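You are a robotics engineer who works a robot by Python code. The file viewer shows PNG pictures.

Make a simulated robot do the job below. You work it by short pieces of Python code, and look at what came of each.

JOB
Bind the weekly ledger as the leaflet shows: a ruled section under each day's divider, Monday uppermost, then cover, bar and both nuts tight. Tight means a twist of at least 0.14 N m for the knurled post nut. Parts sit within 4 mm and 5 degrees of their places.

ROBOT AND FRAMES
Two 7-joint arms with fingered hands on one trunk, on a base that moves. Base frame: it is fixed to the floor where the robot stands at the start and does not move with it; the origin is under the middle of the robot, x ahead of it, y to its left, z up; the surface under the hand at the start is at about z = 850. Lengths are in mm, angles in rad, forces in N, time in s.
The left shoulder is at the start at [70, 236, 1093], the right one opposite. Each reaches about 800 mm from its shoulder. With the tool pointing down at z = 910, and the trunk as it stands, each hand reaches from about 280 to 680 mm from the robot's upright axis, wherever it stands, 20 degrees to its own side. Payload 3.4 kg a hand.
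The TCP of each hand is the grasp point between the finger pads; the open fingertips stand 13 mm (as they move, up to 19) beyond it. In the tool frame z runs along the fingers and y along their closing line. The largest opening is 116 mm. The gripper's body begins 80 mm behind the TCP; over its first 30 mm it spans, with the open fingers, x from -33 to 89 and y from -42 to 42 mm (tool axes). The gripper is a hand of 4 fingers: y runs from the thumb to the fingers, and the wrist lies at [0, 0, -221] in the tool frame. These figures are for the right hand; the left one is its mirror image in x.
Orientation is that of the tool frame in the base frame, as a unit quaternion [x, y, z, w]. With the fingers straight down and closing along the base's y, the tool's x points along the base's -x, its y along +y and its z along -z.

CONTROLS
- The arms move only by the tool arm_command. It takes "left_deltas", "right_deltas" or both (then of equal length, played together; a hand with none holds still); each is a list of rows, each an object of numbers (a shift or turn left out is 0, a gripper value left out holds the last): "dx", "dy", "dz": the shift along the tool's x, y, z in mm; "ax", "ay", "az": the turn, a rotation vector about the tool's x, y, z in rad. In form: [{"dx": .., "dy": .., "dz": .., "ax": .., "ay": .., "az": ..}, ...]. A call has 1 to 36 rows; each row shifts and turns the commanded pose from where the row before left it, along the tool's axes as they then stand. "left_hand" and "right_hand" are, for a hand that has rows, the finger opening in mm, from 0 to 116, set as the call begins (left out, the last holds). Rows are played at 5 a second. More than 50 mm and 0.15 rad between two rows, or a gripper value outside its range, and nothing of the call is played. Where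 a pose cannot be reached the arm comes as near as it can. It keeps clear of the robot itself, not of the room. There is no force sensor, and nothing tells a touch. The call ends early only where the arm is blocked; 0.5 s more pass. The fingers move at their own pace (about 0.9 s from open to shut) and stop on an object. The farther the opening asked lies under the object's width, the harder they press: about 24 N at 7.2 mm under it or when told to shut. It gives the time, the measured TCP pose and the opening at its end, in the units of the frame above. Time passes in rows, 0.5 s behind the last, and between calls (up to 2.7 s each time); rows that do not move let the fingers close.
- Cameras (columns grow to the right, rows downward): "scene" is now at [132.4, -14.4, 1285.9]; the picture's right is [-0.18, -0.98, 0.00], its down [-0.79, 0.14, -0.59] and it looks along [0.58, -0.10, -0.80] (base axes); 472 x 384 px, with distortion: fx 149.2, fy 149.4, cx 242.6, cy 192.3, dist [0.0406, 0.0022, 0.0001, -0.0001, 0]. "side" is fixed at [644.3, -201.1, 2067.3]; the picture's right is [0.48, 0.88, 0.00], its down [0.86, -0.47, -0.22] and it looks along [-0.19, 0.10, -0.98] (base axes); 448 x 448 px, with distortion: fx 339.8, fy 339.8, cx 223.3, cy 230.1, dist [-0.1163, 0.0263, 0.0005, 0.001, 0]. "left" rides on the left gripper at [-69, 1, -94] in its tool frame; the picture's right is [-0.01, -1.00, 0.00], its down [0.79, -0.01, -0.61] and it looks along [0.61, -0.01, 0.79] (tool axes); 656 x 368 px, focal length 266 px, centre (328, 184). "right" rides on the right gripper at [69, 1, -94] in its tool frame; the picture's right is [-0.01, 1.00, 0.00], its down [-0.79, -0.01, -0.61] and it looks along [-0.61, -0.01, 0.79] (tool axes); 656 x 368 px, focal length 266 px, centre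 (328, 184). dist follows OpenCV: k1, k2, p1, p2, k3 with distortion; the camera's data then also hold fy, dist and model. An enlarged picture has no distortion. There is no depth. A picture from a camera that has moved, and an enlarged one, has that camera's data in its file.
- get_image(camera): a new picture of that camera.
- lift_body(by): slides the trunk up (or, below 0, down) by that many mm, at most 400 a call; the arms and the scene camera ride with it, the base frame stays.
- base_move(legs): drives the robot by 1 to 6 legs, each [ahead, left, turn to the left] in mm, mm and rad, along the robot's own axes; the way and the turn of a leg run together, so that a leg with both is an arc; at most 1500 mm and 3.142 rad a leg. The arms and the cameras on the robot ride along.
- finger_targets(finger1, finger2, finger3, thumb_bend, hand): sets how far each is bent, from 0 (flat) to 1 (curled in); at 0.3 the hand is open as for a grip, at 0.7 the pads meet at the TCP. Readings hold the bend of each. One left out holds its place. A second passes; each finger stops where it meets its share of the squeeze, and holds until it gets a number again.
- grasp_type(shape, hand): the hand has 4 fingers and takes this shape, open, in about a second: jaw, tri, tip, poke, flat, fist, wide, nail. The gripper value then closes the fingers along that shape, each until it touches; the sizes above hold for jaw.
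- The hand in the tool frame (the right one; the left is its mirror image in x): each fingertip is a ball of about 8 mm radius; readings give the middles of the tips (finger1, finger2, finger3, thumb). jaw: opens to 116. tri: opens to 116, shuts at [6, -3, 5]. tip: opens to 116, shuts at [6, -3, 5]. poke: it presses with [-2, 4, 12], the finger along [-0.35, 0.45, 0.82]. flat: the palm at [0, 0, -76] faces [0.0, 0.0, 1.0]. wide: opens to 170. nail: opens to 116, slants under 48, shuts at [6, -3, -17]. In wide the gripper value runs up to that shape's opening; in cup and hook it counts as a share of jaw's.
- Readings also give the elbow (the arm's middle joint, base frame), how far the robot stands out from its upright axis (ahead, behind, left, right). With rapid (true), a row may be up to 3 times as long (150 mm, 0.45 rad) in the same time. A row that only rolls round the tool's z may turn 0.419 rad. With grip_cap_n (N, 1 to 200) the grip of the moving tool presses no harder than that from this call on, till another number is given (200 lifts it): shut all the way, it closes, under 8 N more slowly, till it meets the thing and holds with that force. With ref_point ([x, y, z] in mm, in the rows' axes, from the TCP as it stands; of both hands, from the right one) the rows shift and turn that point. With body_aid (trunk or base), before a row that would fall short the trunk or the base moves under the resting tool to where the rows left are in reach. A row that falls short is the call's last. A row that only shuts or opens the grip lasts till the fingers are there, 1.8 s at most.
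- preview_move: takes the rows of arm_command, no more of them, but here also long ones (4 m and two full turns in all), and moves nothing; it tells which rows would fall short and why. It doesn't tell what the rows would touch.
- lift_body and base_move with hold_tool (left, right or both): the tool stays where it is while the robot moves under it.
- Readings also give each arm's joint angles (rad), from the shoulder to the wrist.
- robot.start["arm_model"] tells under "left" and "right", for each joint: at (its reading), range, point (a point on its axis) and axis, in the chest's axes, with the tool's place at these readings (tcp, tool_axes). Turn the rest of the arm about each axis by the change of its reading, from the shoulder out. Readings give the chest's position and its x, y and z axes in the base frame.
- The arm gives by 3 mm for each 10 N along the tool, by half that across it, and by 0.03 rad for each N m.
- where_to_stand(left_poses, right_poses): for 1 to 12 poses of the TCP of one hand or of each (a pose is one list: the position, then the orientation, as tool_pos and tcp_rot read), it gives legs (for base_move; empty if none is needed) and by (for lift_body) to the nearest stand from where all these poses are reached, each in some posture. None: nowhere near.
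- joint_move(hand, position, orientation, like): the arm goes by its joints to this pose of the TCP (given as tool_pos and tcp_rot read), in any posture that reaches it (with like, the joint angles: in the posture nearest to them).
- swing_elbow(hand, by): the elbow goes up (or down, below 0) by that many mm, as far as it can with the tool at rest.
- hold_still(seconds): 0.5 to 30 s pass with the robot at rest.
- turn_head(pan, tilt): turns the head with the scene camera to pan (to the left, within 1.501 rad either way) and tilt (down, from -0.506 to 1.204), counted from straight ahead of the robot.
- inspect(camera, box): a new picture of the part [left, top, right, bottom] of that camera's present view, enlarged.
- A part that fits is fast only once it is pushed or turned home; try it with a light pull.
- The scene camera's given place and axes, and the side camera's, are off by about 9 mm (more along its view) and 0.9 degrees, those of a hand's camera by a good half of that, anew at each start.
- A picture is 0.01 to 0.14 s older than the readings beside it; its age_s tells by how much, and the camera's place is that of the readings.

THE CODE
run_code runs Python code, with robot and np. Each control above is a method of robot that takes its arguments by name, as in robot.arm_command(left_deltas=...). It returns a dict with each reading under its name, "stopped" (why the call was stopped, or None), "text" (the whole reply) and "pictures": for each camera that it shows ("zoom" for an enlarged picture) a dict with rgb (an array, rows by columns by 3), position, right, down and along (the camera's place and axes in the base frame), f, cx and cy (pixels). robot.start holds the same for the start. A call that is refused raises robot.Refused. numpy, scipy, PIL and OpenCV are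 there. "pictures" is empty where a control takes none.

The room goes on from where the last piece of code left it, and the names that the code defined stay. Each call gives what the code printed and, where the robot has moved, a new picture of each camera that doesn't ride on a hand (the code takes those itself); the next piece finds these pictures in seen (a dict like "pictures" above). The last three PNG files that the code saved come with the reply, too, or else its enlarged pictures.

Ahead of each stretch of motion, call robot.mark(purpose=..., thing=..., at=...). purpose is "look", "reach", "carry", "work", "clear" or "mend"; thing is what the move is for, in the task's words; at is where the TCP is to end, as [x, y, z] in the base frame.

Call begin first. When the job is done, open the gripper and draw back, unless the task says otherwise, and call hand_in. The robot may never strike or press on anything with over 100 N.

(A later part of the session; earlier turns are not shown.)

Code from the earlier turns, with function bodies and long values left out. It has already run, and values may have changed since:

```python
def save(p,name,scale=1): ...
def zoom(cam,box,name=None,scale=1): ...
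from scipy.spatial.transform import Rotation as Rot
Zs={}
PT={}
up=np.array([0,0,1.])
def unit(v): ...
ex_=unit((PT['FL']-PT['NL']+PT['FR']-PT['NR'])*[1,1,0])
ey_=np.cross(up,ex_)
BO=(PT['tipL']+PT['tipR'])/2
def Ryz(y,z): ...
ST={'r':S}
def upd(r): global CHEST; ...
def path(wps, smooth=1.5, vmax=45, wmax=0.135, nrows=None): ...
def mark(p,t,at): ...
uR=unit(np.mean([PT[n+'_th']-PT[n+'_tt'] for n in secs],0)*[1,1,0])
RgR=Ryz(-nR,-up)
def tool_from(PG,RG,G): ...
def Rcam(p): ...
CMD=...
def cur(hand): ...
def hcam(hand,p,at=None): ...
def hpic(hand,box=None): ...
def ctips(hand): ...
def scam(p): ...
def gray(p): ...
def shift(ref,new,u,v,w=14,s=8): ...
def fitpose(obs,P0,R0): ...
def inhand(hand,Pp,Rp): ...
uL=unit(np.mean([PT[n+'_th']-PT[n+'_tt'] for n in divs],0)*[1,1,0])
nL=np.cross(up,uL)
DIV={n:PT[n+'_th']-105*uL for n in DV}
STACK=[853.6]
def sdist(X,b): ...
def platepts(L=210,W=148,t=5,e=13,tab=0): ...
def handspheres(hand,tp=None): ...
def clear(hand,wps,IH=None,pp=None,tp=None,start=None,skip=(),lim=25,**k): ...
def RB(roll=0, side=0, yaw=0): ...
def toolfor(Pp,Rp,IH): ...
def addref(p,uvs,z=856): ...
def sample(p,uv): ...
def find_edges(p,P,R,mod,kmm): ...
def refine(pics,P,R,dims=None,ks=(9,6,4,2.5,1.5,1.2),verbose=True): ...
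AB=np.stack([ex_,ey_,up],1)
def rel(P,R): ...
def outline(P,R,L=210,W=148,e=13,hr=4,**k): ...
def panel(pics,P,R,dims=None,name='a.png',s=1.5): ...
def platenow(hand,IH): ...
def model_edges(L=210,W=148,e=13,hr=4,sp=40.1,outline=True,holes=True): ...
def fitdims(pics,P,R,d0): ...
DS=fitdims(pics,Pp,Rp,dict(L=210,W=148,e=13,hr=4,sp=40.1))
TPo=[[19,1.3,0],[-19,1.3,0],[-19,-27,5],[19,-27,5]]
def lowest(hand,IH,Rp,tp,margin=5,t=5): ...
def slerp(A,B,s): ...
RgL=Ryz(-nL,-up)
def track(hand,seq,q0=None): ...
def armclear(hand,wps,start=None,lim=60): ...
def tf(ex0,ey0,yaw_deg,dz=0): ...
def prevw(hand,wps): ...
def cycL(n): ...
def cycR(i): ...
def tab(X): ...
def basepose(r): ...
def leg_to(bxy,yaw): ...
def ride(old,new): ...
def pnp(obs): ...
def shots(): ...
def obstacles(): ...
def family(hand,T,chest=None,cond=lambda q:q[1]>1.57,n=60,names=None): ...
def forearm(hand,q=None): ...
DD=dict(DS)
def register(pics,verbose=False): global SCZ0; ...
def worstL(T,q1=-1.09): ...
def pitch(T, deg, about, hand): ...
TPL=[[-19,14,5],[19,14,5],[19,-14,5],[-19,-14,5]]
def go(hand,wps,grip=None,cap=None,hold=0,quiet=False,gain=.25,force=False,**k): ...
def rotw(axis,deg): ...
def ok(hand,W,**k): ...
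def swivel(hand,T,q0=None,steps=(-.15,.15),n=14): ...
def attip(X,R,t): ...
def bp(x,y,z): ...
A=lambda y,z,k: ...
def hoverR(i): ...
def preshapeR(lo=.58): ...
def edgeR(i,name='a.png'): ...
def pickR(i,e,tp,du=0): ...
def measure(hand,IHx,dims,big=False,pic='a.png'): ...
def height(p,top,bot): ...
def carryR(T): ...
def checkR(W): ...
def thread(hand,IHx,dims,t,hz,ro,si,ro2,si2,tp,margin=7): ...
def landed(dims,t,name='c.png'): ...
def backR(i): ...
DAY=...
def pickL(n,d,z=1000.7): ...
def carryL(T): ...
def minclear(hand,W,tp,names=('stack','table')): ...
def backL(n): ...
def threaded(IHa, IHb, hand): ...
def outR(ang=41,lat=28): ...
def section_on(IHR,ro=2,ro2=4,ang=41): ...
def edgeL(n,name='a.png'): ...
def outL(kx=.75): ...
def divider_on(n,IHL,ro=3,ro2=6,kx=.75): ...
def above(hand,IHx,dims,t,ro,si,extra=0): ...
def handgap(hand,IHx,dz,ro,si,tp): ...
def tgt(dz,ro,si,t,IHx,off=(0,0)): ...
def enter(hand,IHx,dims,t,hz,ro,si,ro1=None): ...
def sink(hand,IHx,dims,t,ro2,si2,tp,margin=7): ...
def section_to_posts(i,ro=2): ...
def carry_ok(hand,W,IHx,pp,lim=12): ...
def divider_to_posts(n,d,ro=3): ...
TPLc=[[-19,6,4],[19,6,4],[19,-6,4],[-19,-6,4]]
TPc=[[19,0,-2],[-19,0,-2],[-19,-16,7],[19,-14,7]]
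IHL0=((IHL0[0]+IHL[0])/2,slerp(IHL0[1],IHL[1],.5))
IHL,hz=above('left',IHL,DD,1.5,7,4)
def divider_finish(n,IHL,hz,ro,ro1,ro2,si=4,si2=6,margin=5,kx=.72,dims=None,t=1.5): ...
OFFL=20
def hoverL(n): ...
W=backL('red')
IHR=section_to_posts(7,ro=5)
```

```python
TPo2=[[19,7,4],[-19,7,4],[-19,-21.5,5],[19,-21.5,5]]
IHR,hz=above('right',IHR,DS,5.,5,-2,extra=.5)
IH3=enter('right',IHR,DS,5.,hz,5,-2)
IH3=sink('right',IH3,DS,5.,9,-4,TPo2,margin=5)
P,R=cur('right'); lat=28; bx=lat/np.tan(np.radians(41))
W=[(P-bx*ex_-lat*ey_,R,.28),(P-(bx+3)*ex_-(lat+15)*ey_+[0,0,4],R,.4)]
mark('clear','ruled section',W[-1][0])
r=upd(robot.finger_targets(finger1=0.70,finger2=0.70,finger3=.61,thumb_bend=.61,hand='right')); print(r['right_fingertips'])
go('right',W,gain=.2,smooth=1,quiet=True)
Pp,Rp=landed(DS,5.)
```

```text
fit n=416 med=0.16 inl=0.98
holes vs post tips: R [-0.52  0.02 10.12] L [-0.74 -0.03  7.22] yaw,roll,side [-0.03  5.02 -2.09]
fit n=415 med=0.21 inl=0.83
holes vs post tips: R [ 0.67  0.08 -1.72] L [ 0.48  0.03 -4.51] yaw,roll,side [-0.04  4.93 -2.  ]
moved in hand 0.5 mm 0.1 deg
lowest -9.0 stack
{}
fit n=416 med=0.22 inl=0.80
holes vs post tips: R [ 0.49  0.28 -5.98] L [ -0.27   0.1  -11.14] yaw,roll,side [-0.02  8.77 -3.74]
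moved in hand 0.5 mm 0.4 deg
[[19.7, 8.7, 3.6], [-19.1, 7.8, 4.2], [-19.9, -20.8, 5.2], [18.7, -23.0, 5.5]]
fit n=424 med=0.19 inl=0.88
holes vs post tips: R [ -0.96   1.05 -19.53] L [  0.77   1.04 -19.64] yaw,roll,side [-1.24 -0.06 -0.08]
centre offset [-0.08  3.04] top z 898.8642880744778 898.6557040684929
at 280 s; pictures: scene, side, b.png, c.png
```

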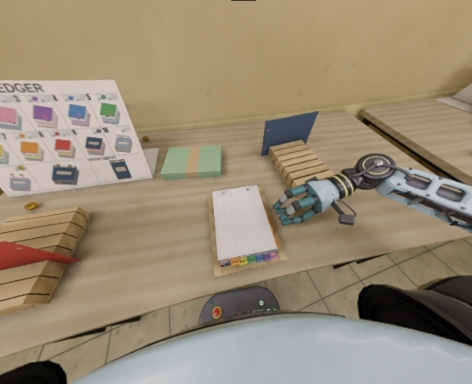

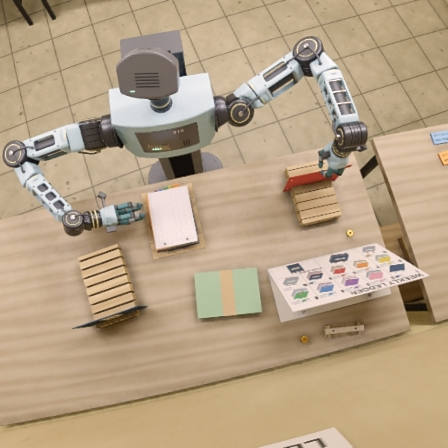

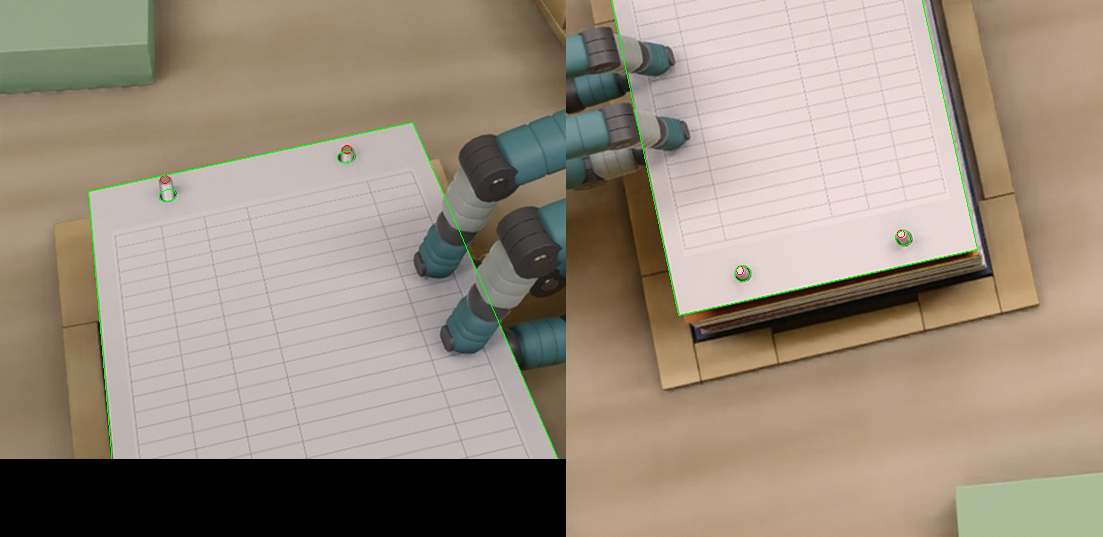

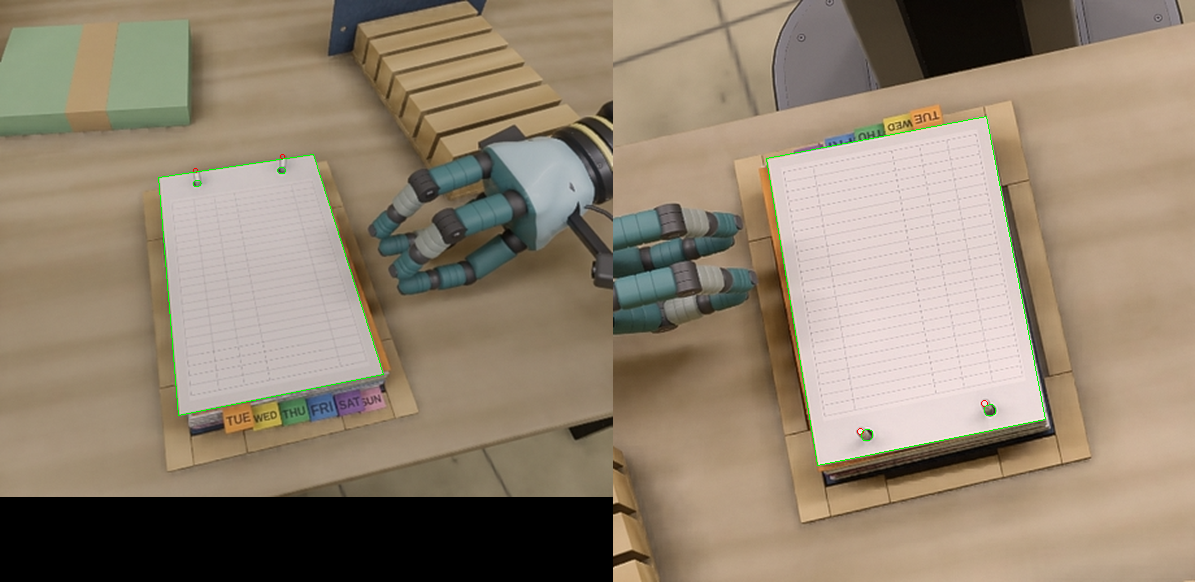

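```python
STACK[0]=898.8
def tp_(x,y,z): return x*ex_+y*ey_+z*up
P,R=cur('right'); PARK=(tp_(340,-430,1040),RgR)
mark('clear','ruled section',PARK[0])
W=[(P-15*ey_+[0,0,50],R),PARK]; clear('right',W); go('right',W,gain=.4)
d=edgeL('red'); print(d)
IHL1=(IHL0[0]+[OFFL,0,0],IHL0[1])
print([(ro,round(handgap('left',IHL1,-5,ro,4,TPLc),1),lowest('left',IHL1,RB(ro,6),TPL,margin=5,t=1.5)[0]) for ro in (6,8,10,12,14,16)])
```

```text
{('hand', 'stack'): (24.3, 0)}
right t=283.9 P=[ 209.8 -506.6 1039.6] open=13.6 q=[-0.28  1.78  0.74  2.05 -1.17  1.87  0.48] elbow=[ -69.2 -569.5 1161.6] chest=[ -18.   -62.1 1096.1] err=[-0.83 -0.5  -0.4 ] [ 2.82 -0.22  4.15] mrad
edge at [-2.6 -2.6] finger mid -3.1142950263422833
0.5142950263422641
[(6, np.float64(0.7), np.float64(5.0)), (8, np.float64(2.5), np.float64(1.5)), (10, np.float64(4.5), np.float64(-1.5)), (12, np.float64(7.0), np.float64(-5.0)), (14, np.float64(9.7), np.float64(-6.5)), (16, np.float64(12.6), np.float64(-6.0))]
at 284 s; pictures: scene, side, a.png
```

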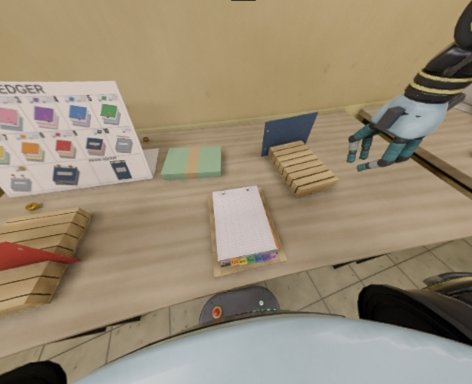

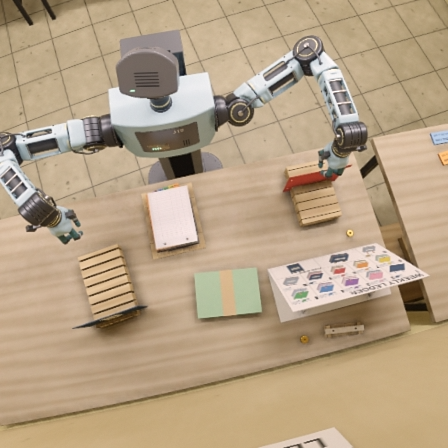

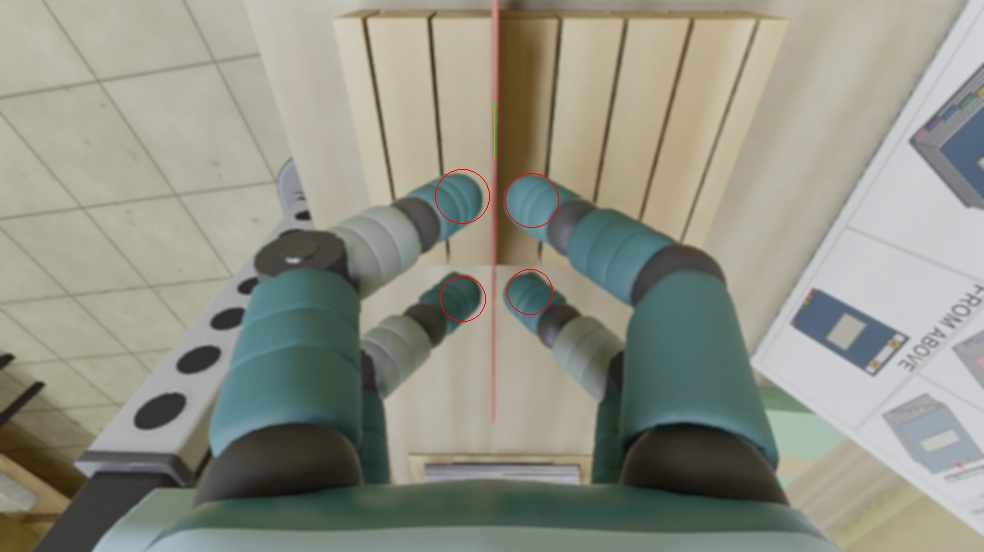

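```python
IHL0=IHL1
IHL=divider_to_posts('red',.5,ro=10); print(IHL)
IHL,hz=above('left',IHL,DD,1.5,10,3); print(forearm('left'),ST['r']['left_joint angles'])
print([(ro,round(handgap('left',IHL,-4.1,ro,3,TPLc),1),lowest('left',IHL,RB(ro,3),TPL,margin=4,t=1.5)) for ro in (10,12,14,15,16)])
```

```text
left t=285.0 P=[ 417.8  320.5 1000.3] open=7.4 q=[ 0.78  2.15 -0.68  1.97 -1.13  1.58  0.04] elbow=[ 124.2  389.7 1206.5] chest=[ -17.9  -62.  1096.1] err=[-0.54  0.67 -0.4 ] [1.6  1.2  1.74] mrad
[[-19.5, 6.1, 3.0], [18.9, 6.1, 3.9], [19.0, -5.3, 3.9], [-18.0, -5.0, 3.0]]
{'rackL': 25.8, 'post-1': 14.8, 'post1': 23.1, 'stack': 29.3}
left t=292.3 P=[ 285.3 -145.8  963.9] open=0.0 q=[-1.09  2.02  0.56  2.41  0.74  0.54  0.62] elbow=[ 317.3  326.2 1135.9] chest=[ -18.8  -63.5 1093.2] err=[ 0.96 -2.72 -1.52] [-1.22  1.69  0.03] mrad
{}
[-0.859, 2.269, 0.302, 2.416, 1.084, 0.738, 0.367] {}
fit n=418 med=0.16 inl=0.90
holes vs post tips: R [ 1.23 -1.44 17.46] L [ 2.19 -1.82 25.24] yaw,roll,side [0.23 9.32 5.65]
(array([112.09,  -2.77,  69.38]), array([[ 1.  ,  0.01, -0.01],
       [ 0.01,  0.05,  1.  ],
       [ 0.01, -1.  ,  0.05]]))
fit n=419 med=0.17 inl=0.89
holes vs post tips: R [-0.69  0.26  4.55] L [0.37 0.12 9.04] yaw,roll,side [-0.2   9.81  3.26]
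{} [-0.977, 2.265, 0.321, 2.374, 1.065, 0.792, 0.314]
[(10, np.float64(4.6), (np.float64(2.0), 'stack')), (12, np.float64(7.0), (np.float64(-1.5), 'stack')), (14, np.float64(9.7), (np.float64(-5.0), 'stack')), (15, np.float64(11.1), (np.float64(-7.0), 'stack')), (16, np.float64(12.5), (np.float64(-8.5), 'stack'))]
at 294 s; pictures: scene, side, a.png
```

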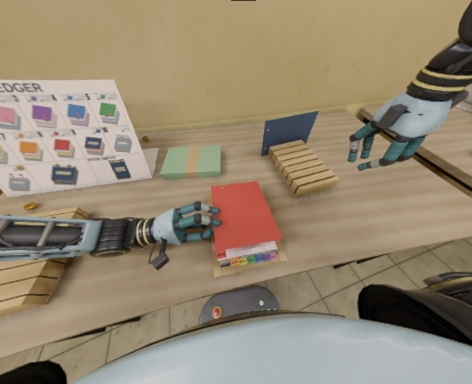

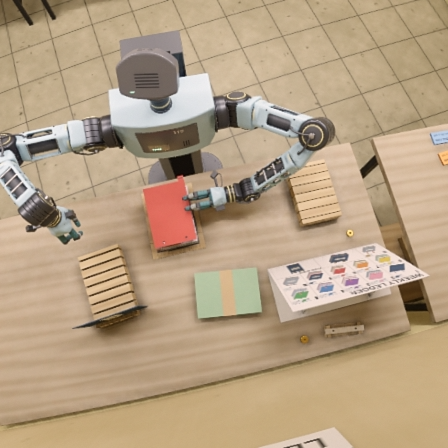

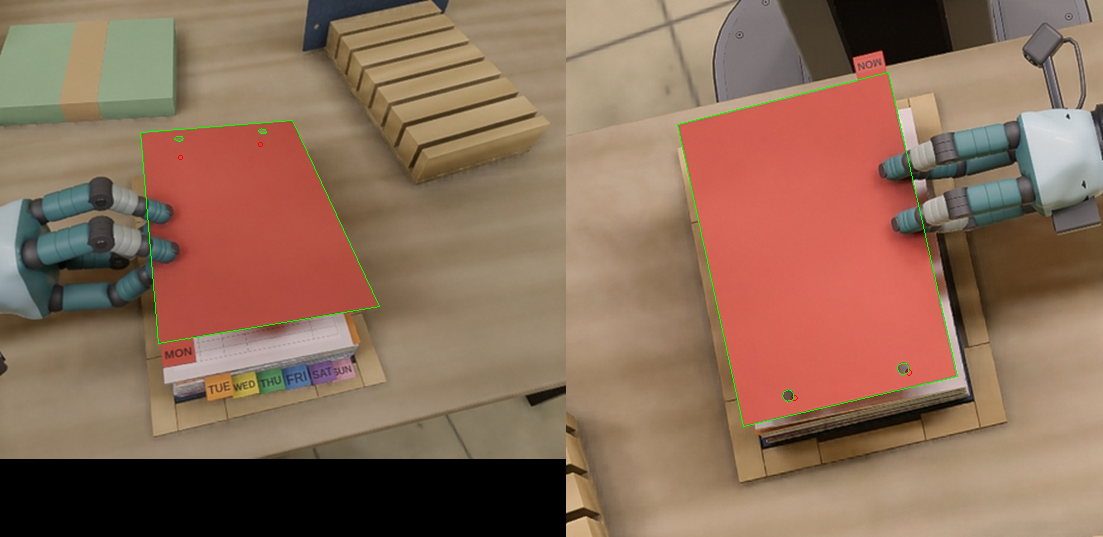

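```python
Pp,Rp=divider_finish('red',IHL,hz,10,12,15.5,si=3,si2=3.5,margin=4,kx=0.)
print(ST['r']['left_joint angles'],(ctips('left')-BO)@AB)
```

```text
fit n=422 med=0.19 inl=0.85
holes vs post tips: R [-0.29  1.01 -6.09] L [ 0.07  0.92 -2.28] yaw,roll,side [ 0.32 11.99  2.79]
moved in hand 1.0 mm 0.4 deg
lowest -8.5 stack
{}
fit n=417 med=0.23 inl=0.78
holes vs post tips: R [-0.45 -0.09 -8.88] L [ 0.69 -0.2  -4.79] yaw,roll,side [-0.02 15.08  3.04]
moved in hand 1.7 mm 0.6 deg
drop 0 [60, 60, 60, 60]
fit n=421 med=0.19 inl=0.88
holes vs post tips: R [-0.81 -0.16  2.  ] L [ 2.37 -0.22  2.4 ] yaw,roll,side [-2.3  -6.16  0.29]
centre offset [1.39 3.49] top z 920.6521812068753 900.2750222650956
[-0.508, 2.443, 0.183, 2.349, 0.555, 0.693, 1.114] [[-123.83   96.06   38.79]
 [ -86.96   94.21   30.14]
 [ -92.02  107.16    6.52]
 [-127.41  109.51   15.15]]
at 299 s; pictures: scene, side, b.png, c.png
```

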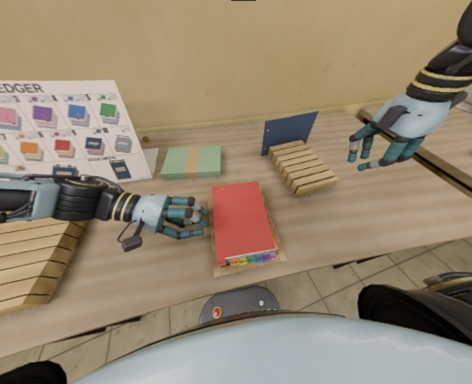

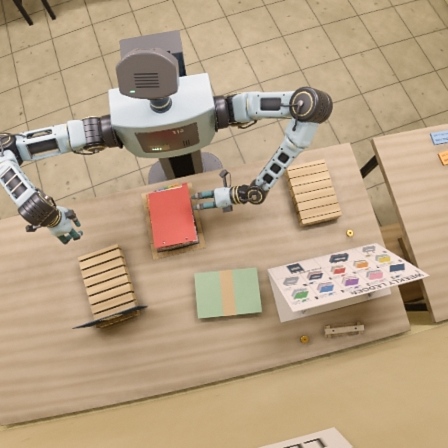

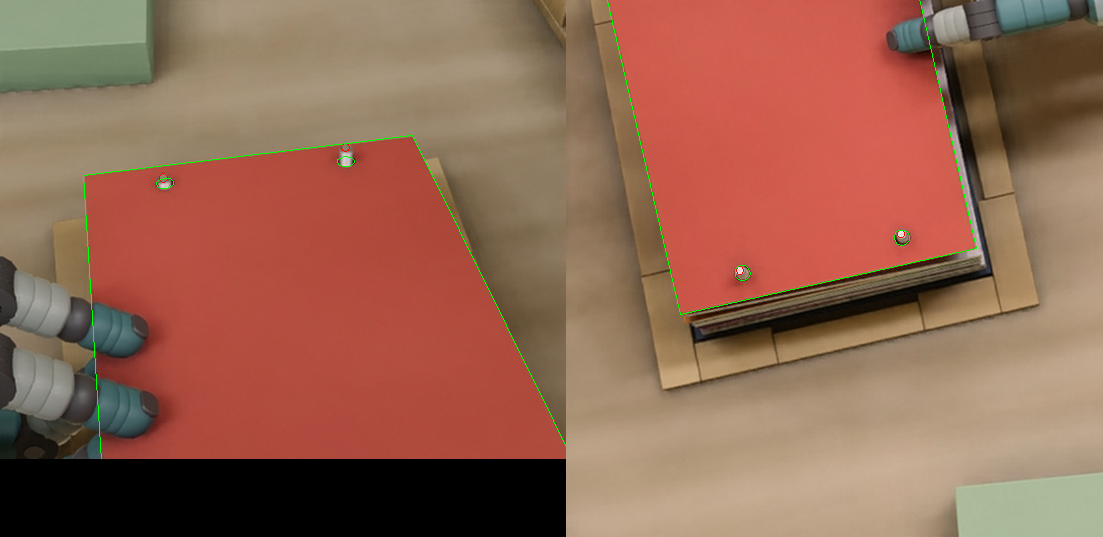

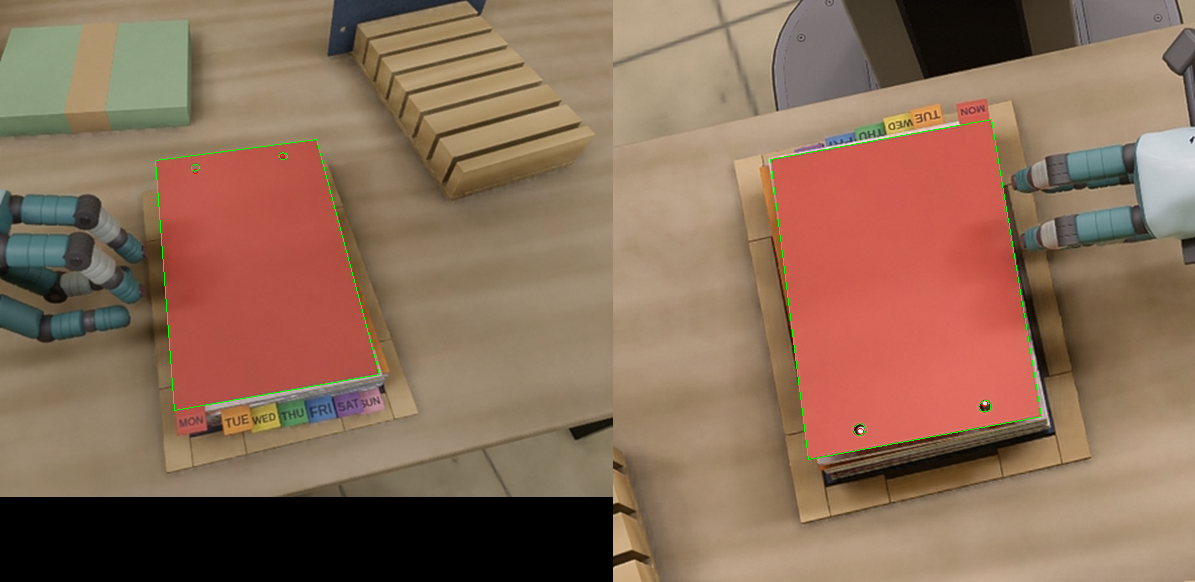

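```python
mark('mend',DAY['red'],bp(-145,80,912))
RED=(Pp,Rp)
t3=np.array(ST['r']['left_fingertips'][2]); print(ST['r']['left_fingertips']); t3=np.array([19,-14.3,4.6])
RH=Ryz(up,-ey_)
def RL(pit,yaw,roll): return rotw(up,yaw)@rotw(ex_,pit)@rotw(ey_,roll)@RH
for yw,pit in [(-22,36),(-28,36),(-28,30)]:
    Rq=RL(pit,yw,12)
    W=[(*attip(bp(-160,100,904),Rq,t3),.6),(*attip(bp(-160,91,901),Rq,t3),.2),(*attip(bp(-160,82.6,901),Rq,t3),.08)]
    print(yw,pit,ok('left',W,smooth=1),track('left',path([CMD['left']]+W))[-1]); clear('left',W[:2],lim=30)
    print((np.array(ST['r']['left_fingertips'])@Rq.T+W[-1][0]-BO)@AB)
```

```text
[[-19.1, 12.8, 5.1], [18.8, 13.0, 4.0], [18.8, -14.4, 4.7], [-17.7, -14.6, 5.1]]
-22 36 every row is in reach [-0.55  2.57  0.32  2.49  0.51  0.54  1.06]
{('hand', 'stack'): (5.9, 59)}
[[-197.06   75.31   10.11]
 [-160.63   66.42    4.54]
 [-160.22   82.64  -17.56]
 [-195.11   91.7   -11.81]]
-28 36 every row is in reach [-0.6   2.57  0.37  2.42  0.37  0.62  1.14]
{('hand', 'stack'): (5.9, 59)}
[[-197.62   79.23   10.11]
 [-162.31   66.58    4.54]
 [-160.21   82.66  -17.56]
 [-193.97   95.32  -11.81]]
-28 30 every row is in reach [-0.65  2.55  0.32  2.39  0.45  0.7   0.99]
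{('hand', 'stack'): (5.9, 59)}
[[-196.22   81.87   12.11]
 [-161.2    68.68    6.01]
 [-160.22   82.65  -17.55]
 [-193.68   95.86  -11.35]]
at 299 s; pictures: scene, side
```

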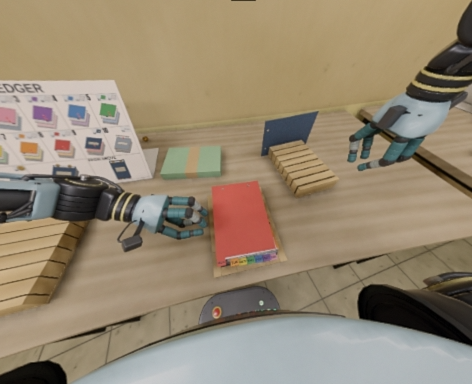

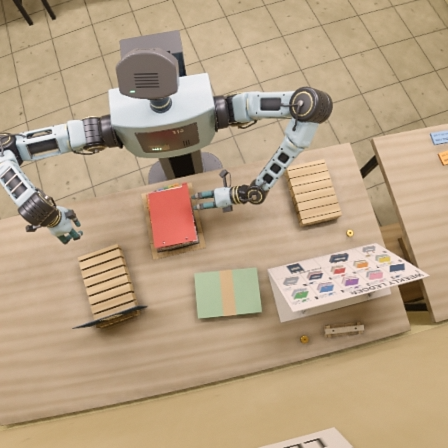

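```python
Rq=RL(30,-28,12)
W=[(*attip(bp(-160,100,904),Rq,t3),.6),(*attip(bp(-160,91,901),Rq,t3),.2),(*attip(bp(-160.5,84.5,901),Rq,t3),.06)]
r=go('left',W,gain=0,smooth=1)
def seeplate(P0,R0,dims,name='a.png',ks=(5,4,2.5,1.5,1.2)):
    pics=shots(); Pp,Rp=refine(pics,P0,R0,dims,ks=ks); rel(Pp,Rp); panel(pics[:2],None,None,name=name,s=1.5); panel(pics[2:],None,None,name='b.png',s=1.5); return Pp,Rp
RED=seeplate(RED[0],RB(-6,0,-1.2),DD)
```

```text
left t=301.5 P=[ 223.9 -105.4  919.2] open=11.1 q=[-0.73  2.37  0.43  2.4   0.15  0.65  1.26] elbow=[ 327.   264.5 1227.3] chest=[ -16.7  -64.7 1094. ] err=[-0.81 -0.48  0.37] [-1.32 -0.13 -2.75] mrad
fit n=421 med=0.19 inl=0.86
holes vs post tips: R [ 0.83 -0.32  1.82] L [ 2.09 -0.33  2.16] yaw,roll,side [-0.93 -6.13  0.24]
at 302 s; pictures: scene, side, a.png, b.png
```

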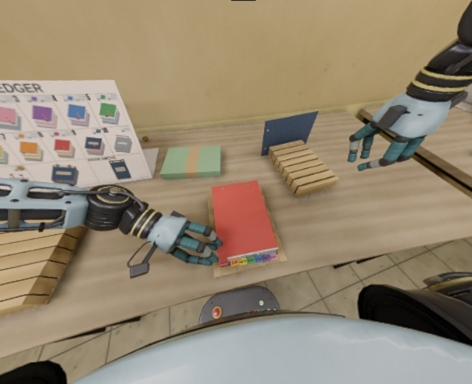

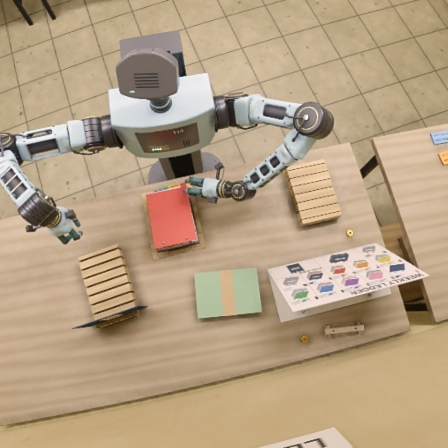

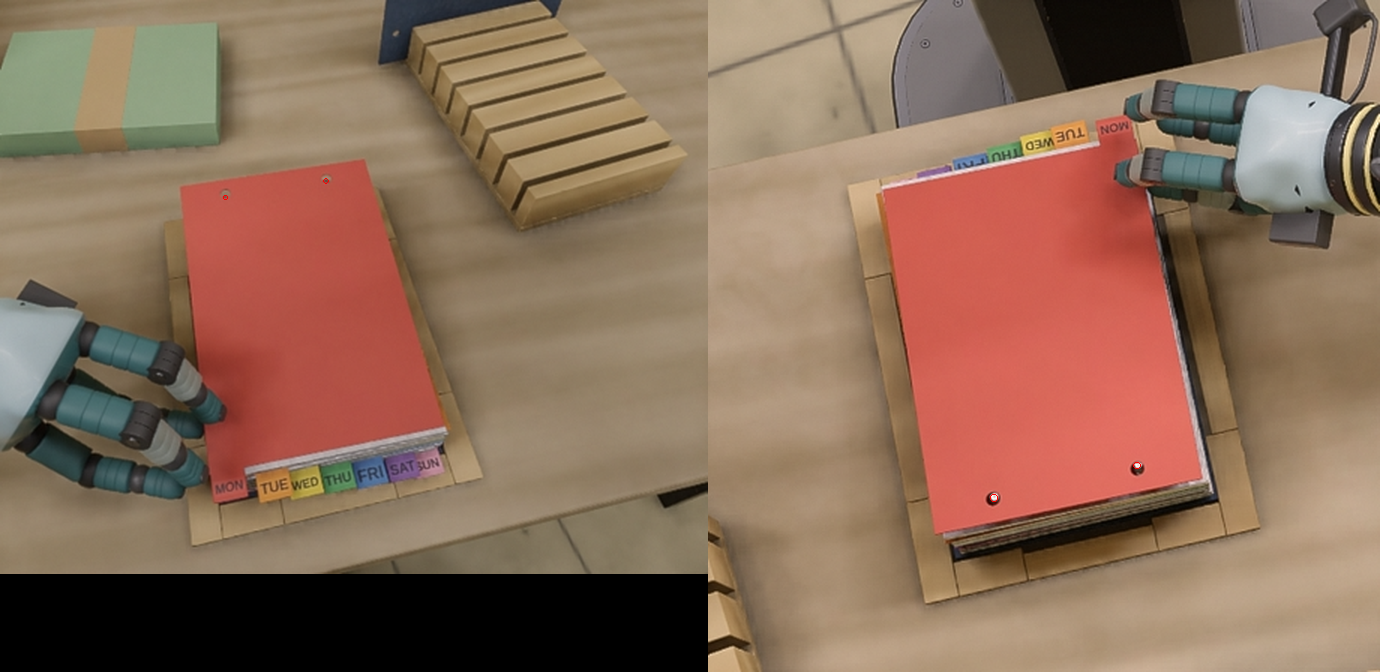

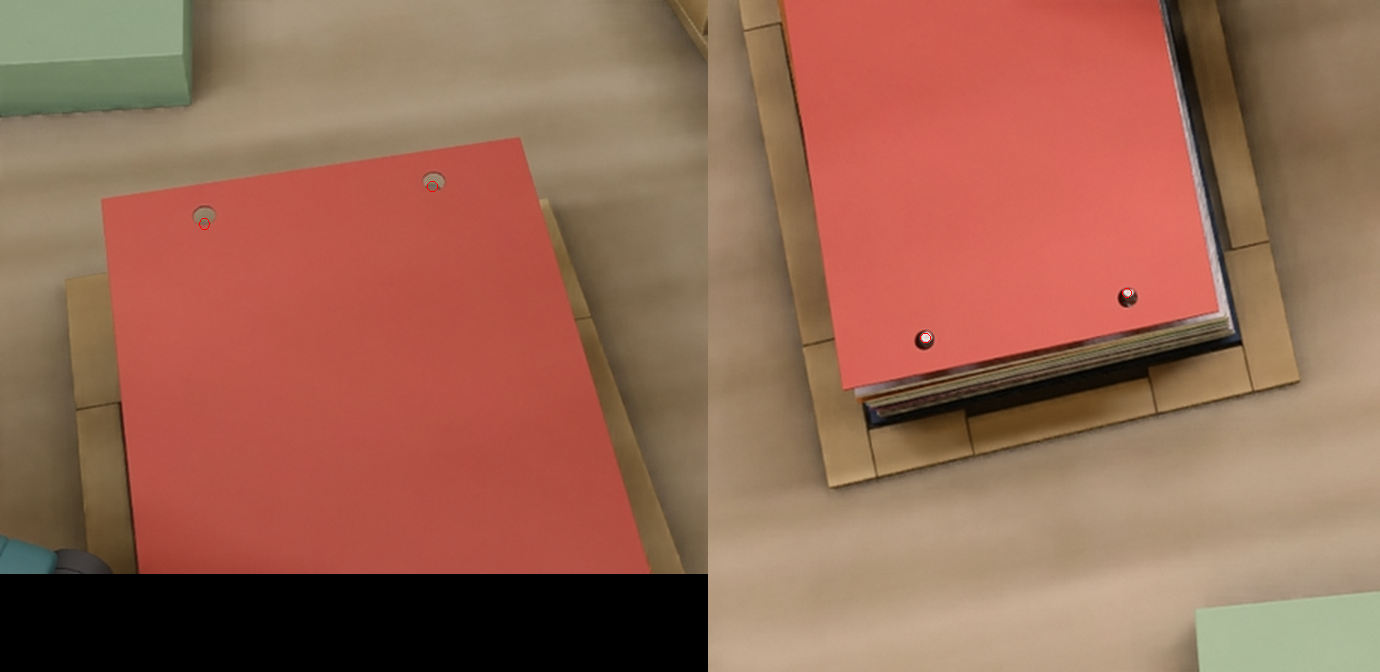

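```python
r=go('left',[(*attip(bp(-163.2,82.0,901),Rq,t3),.025)],gain=0,smooth=.5)
RED=seeplate(RED[0],RED[1],DD,ks=(14,9,6,4,2.5,1.5,1.2))
```

```text
left t=302.6 P=[ 220.1 -106.9  918.8] open=11.1 q=[-0.73  2.37  0.43  2.4   0.15  0.64  1.26] elbow=[ 325.3  265.7 1228.1] chest=[ -16.6  -64.7 1094. ] err=[-1.33 -0.3  -0.03] [-1.32 -0.13 -2.75] mrad
fit n=420 med=0.16 inl=0.89
holes vs post tips: R [ 0.72 -0.42  1.76] L [ 1.19 -0.42  2.03] yaw,roll,side [-0.35 -6.06  0.19]
at 303 s; pictures: scene, side, a.png, b.png
```

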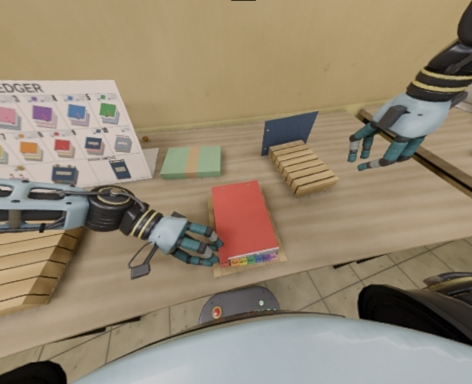

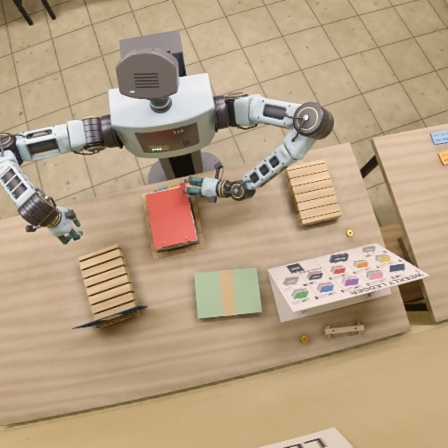

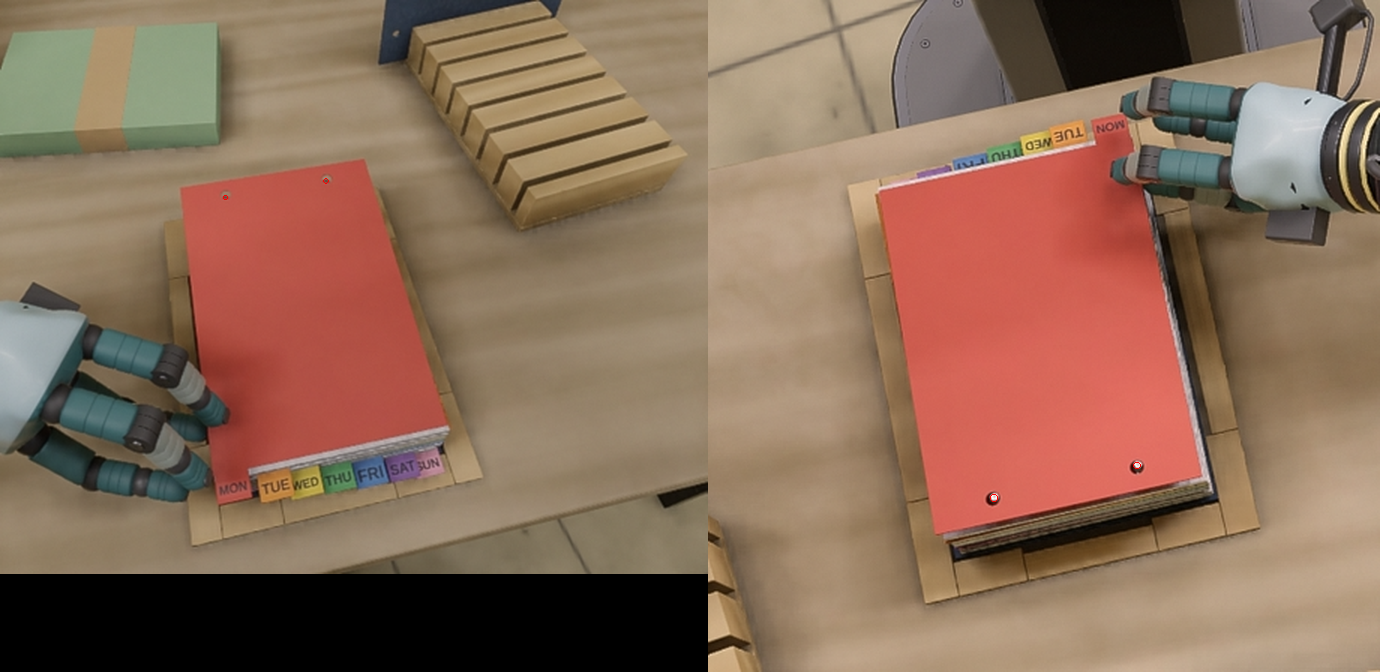

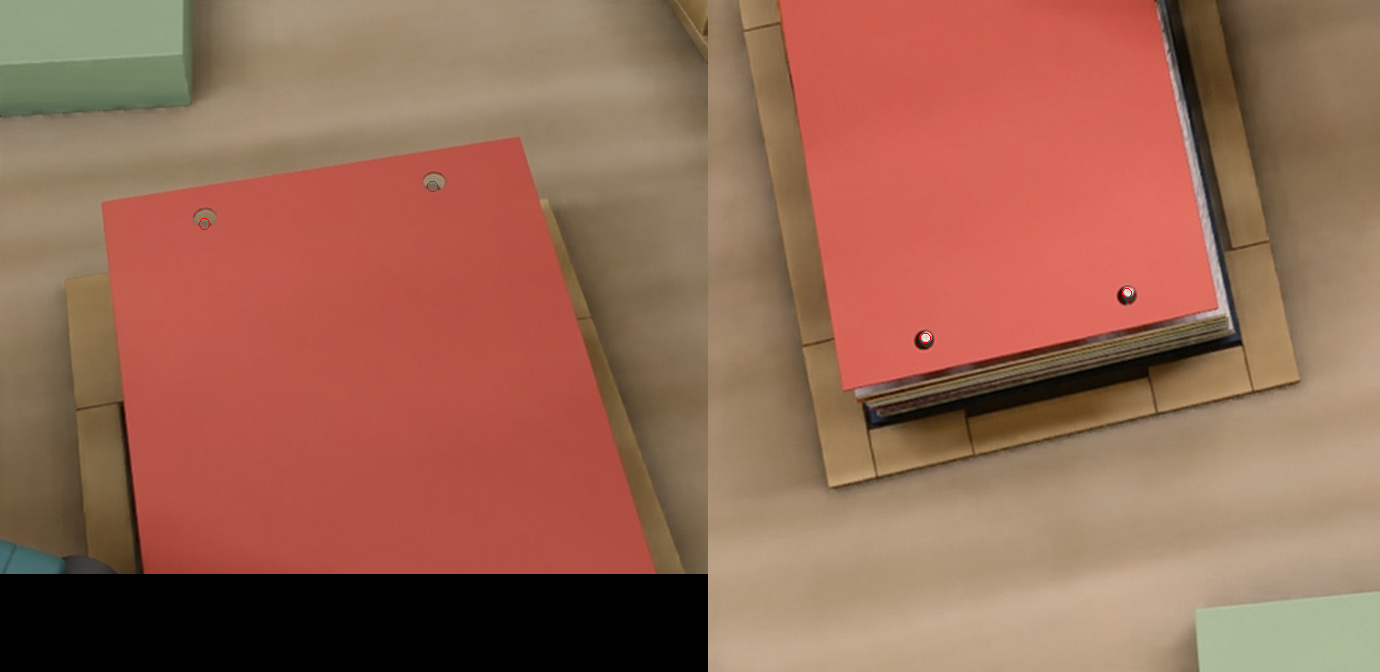

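```python
r=go('left',[(*attip(bp(-164.8,81.0,901),Rq,t3),.02)],gain=0,smooth=.5)
pics=shots()
for P0,R0 in (RED,(np.r_[BO[:2],900.3],RB())):
    Pp,Rp=refine(pics,P0,R0,DD,ks=(5,4,2.5,1.5,1.2)); rel(Pp,Rp)
panel(pics[:2],None,None,name='a.png',s=1.5); panel(pics[2:],None,None,name='b.png',s=1.5)
```

```text
left t=303.7 P=[ 219.6 -107.9  918.6] open=11.1 q=[-0.74  2.37  0.43  2.41  0.15  0.63  1.26] elbow=[ 326.   262.1 1230.3] chest=[ -16.7  -64.8 1094. ] err=[-0.02 -0.78 -0.23] [-1.32 -0.13 -2.75] mrad
fit n=418 med=0.28 inl=0.77
holes vs post tips: R [  0.21  -0.04 -18.18] L [ -0.3   -0.04 -18.09] yaw,roll,side [ 0.37 -0.28  0.07]
fit n=418 med=0.28 inl=0.77
holes vs post tips: R [  0.21  -0.04 -18.18] L [ -0.3   -0.04 -18.09] yaw,roll,side [ 0.37 -0.28  0.07]
at 304 s; pictures: scene, side, a.png, b.png
```

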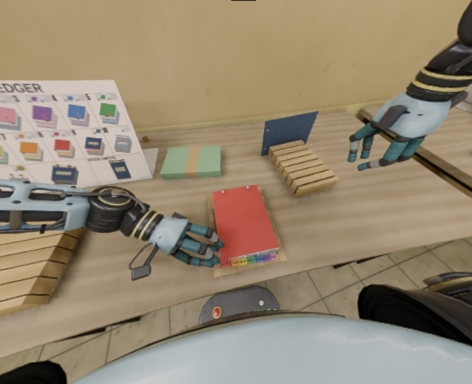

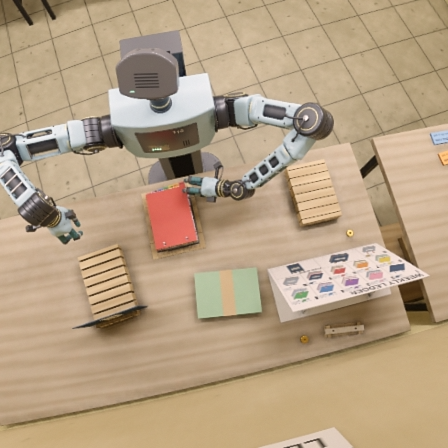

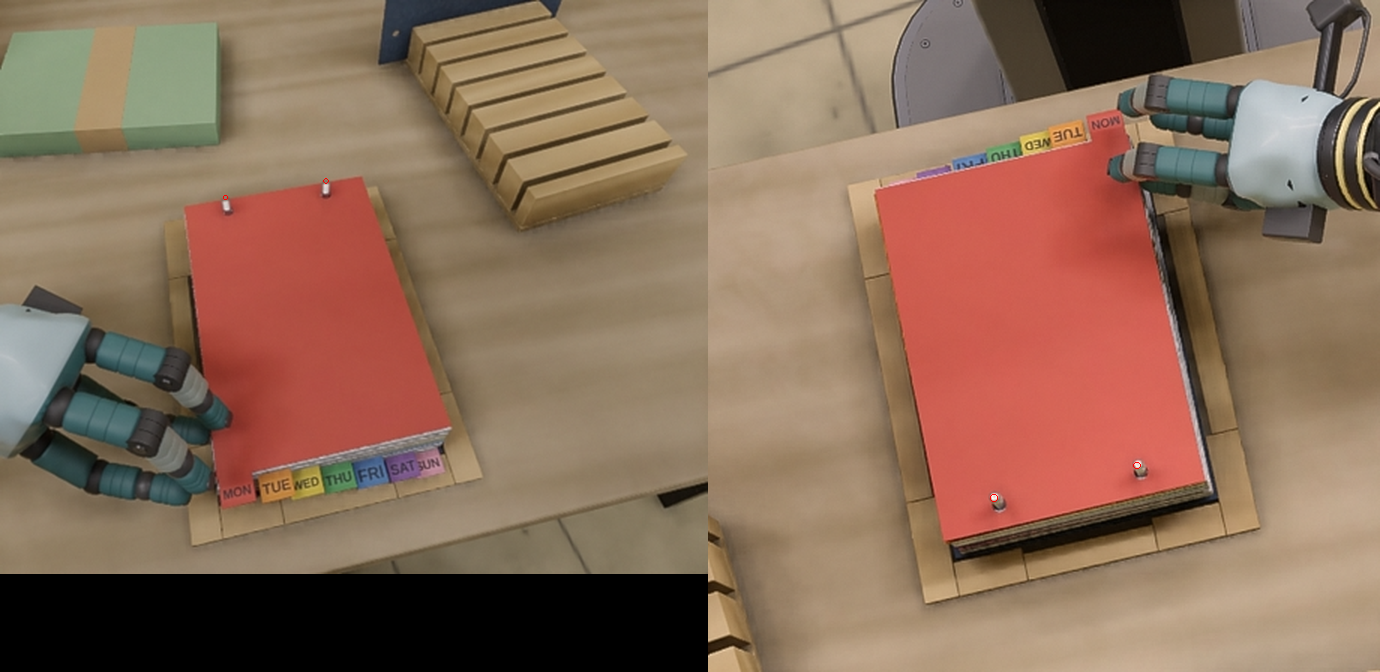

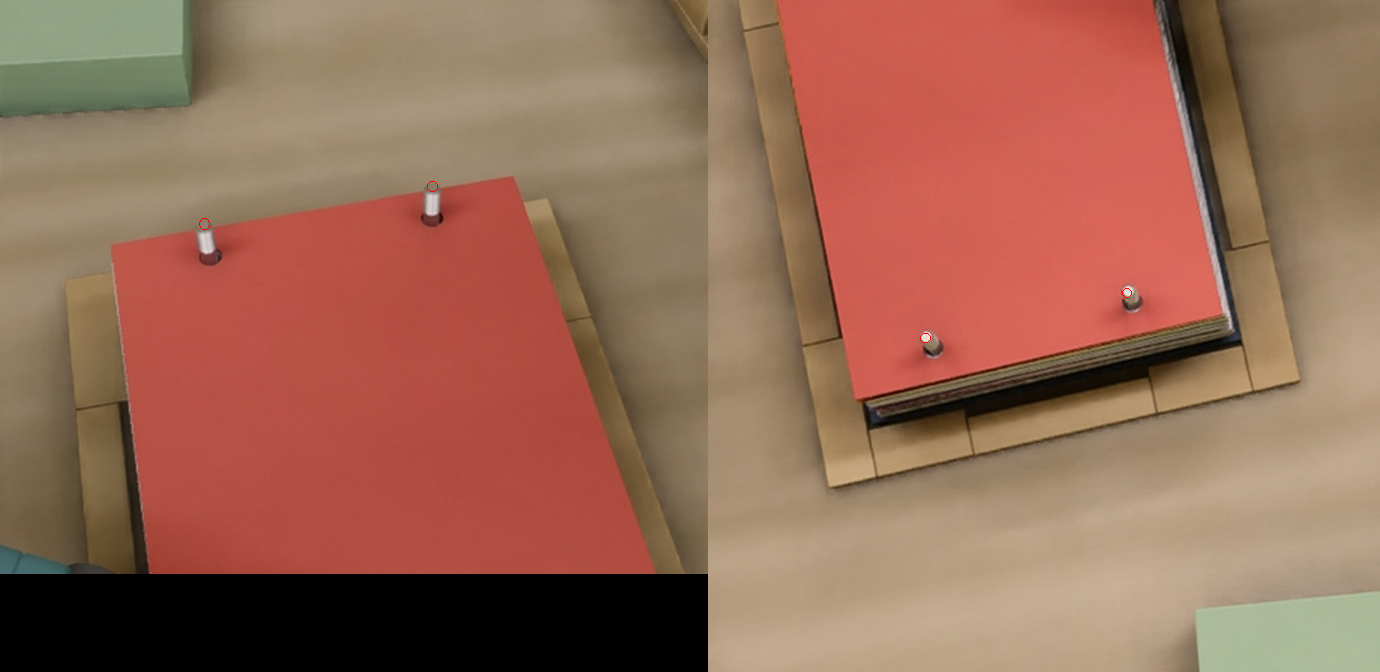

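```python
STACK[0]=900.3; INR={8}
def tf2(ex0,ey0,yaw_deg,dz=0):
    # maps a world pose at the new stance to the equivalent pose at the present stance
    b=ex0*ex_+ey0*ey_+[0,0,dz]; Rb=Rot.from_euler('z',np.radians(yaw_deg)+np.arctan2(ex_[1],ex_[0])).as_matrix(); b0,R0=basepose(ST['r']); Q=R0@Rb.T
    return lambda w:(Q@(w[0]-b)+b0,Q@w[1])
uC=unit((PT['cov_th']-PT['cov_tt'])*[1,1,0]); print(uC,uR,tab(basepose(ST['r'])[0]))
COV=PT['cov_th']-158*uR; COV[2]=1012.3; print(tab(COV))
P,R=cur('left')
for st in [(0,-200,-38),(0,-260,-38),(20,-260,-30),(0,-230,-45),(30,-330,-20),(0,-300,-35)]:
    f=tf2(*st); hov=f((COV+[0,0,60],RgR)); g=f((COV-[0,0,6],RgR)); u=f((COV+[0,0,90],RgR))
    W=[(P+15*ey_+[0,0,20],R),(P+60*ex_+60*ey_+[0,0,120],slerp(R,hov[1],.4)),hov,g,u]
    q=track('left',path([CMD['left']]+W,nrows=25))[-1]
    print(st,tab(hov[0]),q,ok('left',W)[:150])
```

```text
[ 0.16  0.99 -0.  ] [ 0.16  0.99 -0.  ] [ -1.04 -67.1    0.  ]
[ 636.65 -429.36 1012.3 ]
(0, -200, -38) [ 650.22  116.72 1072.3 ] [-1.15  2.57  1.55  1.05 -1.4   1.56  1.28] left hand would fall short: row 11, 12, 13, 14, 17, 18 (row 11: joint 1, 2 at its end (1 is at the shoulder); short by 30.0 mm and 0.052 rad; the last
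(0, -260, -38) [ 615.32  165.53 1072.3 ] [-1.14  2.57  1.57  0.96 -1.42  1.78  1.19] left hand would fall short: row 12, 13, 16, 17 (row 12: joint 1, 2 at its end (1 is at the shoulder); short by 40.0 mm and 0.087 rad; the last pose is
(20, -260, -30) [ 623.97   68.22 1072.3 ] [-1.15  2.57  1.57  1.18 -1.36  1.55  1.28] left hand would fall short: row 10, 11, 12, 13, 16, 17 (row 10: joint 1, 2 at its end (1 is at the shoulder); short by 21.0 mm and 0.052 rad; the last
(0, -230, -45) [ 602.67  216.81 1072.3 ] [-1.14  2.57  1.57  0.82 -1.47  1.9   1.17] left hand would fall short: row 14, 17, 18 (row 14: joint 1, 2 at its end (1 is at the shoulder); short by 19.0 mm and 0.017 rad; another posture of t
(30, -330, -20) [ 607.3    21.35 1072.3 ] [-1.14  2.57  1.57  1.3  -1.32  1.47  1.23] left hand would fall short: row 10, 11, 12, 13, 16, 17 (row 10: joint 1, 2 at its end (1 is at the shoulder); short by 35.0 mm and 0.087 rad; the last
(0, -300, -35) [ 605.11  166.66 1072.3 ] [-1.14  2.57  1.57  0.96 -1.41  1.82  1.15] left hand would fall short: row 12, 13, 16, 17 (row 12: joint 1, 2 at its end (1 is at the shoulder); short by 28.0 mm and 0.052 rad; another posture
at 304 s; pictures: scene, side
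```

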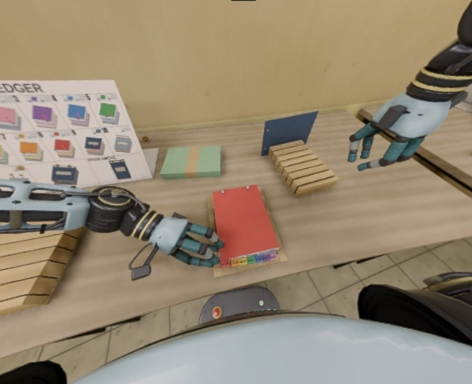

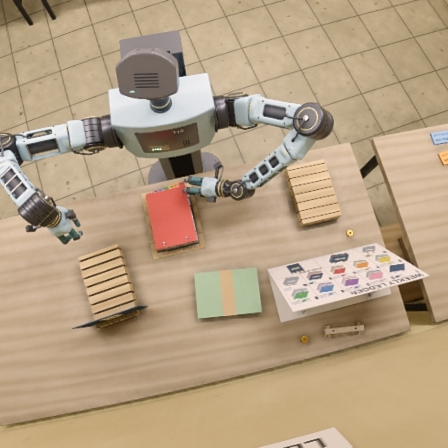

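```python
Zs['si_rob']=zoom('side',[90,20,260,200],'a.png',2)
c=hpic('right'); save(c,'b.png',2); Zs['r_col']=c
Zs['si_all']=robot.get_image(camera='side')['pictures']['side']; save(Zs['si_all'],'c.png',2.3)
r=robot.where_to_stand(left_poses=[[*map(float,tp_(852,375,875)),*map(float,Rot.from_matrix(RgL).as_quat())]]); print(r['text'])
```

```text
legs: None
by: None
at 304 s; pictures: scene, side, a.png, b.png, c.png
```

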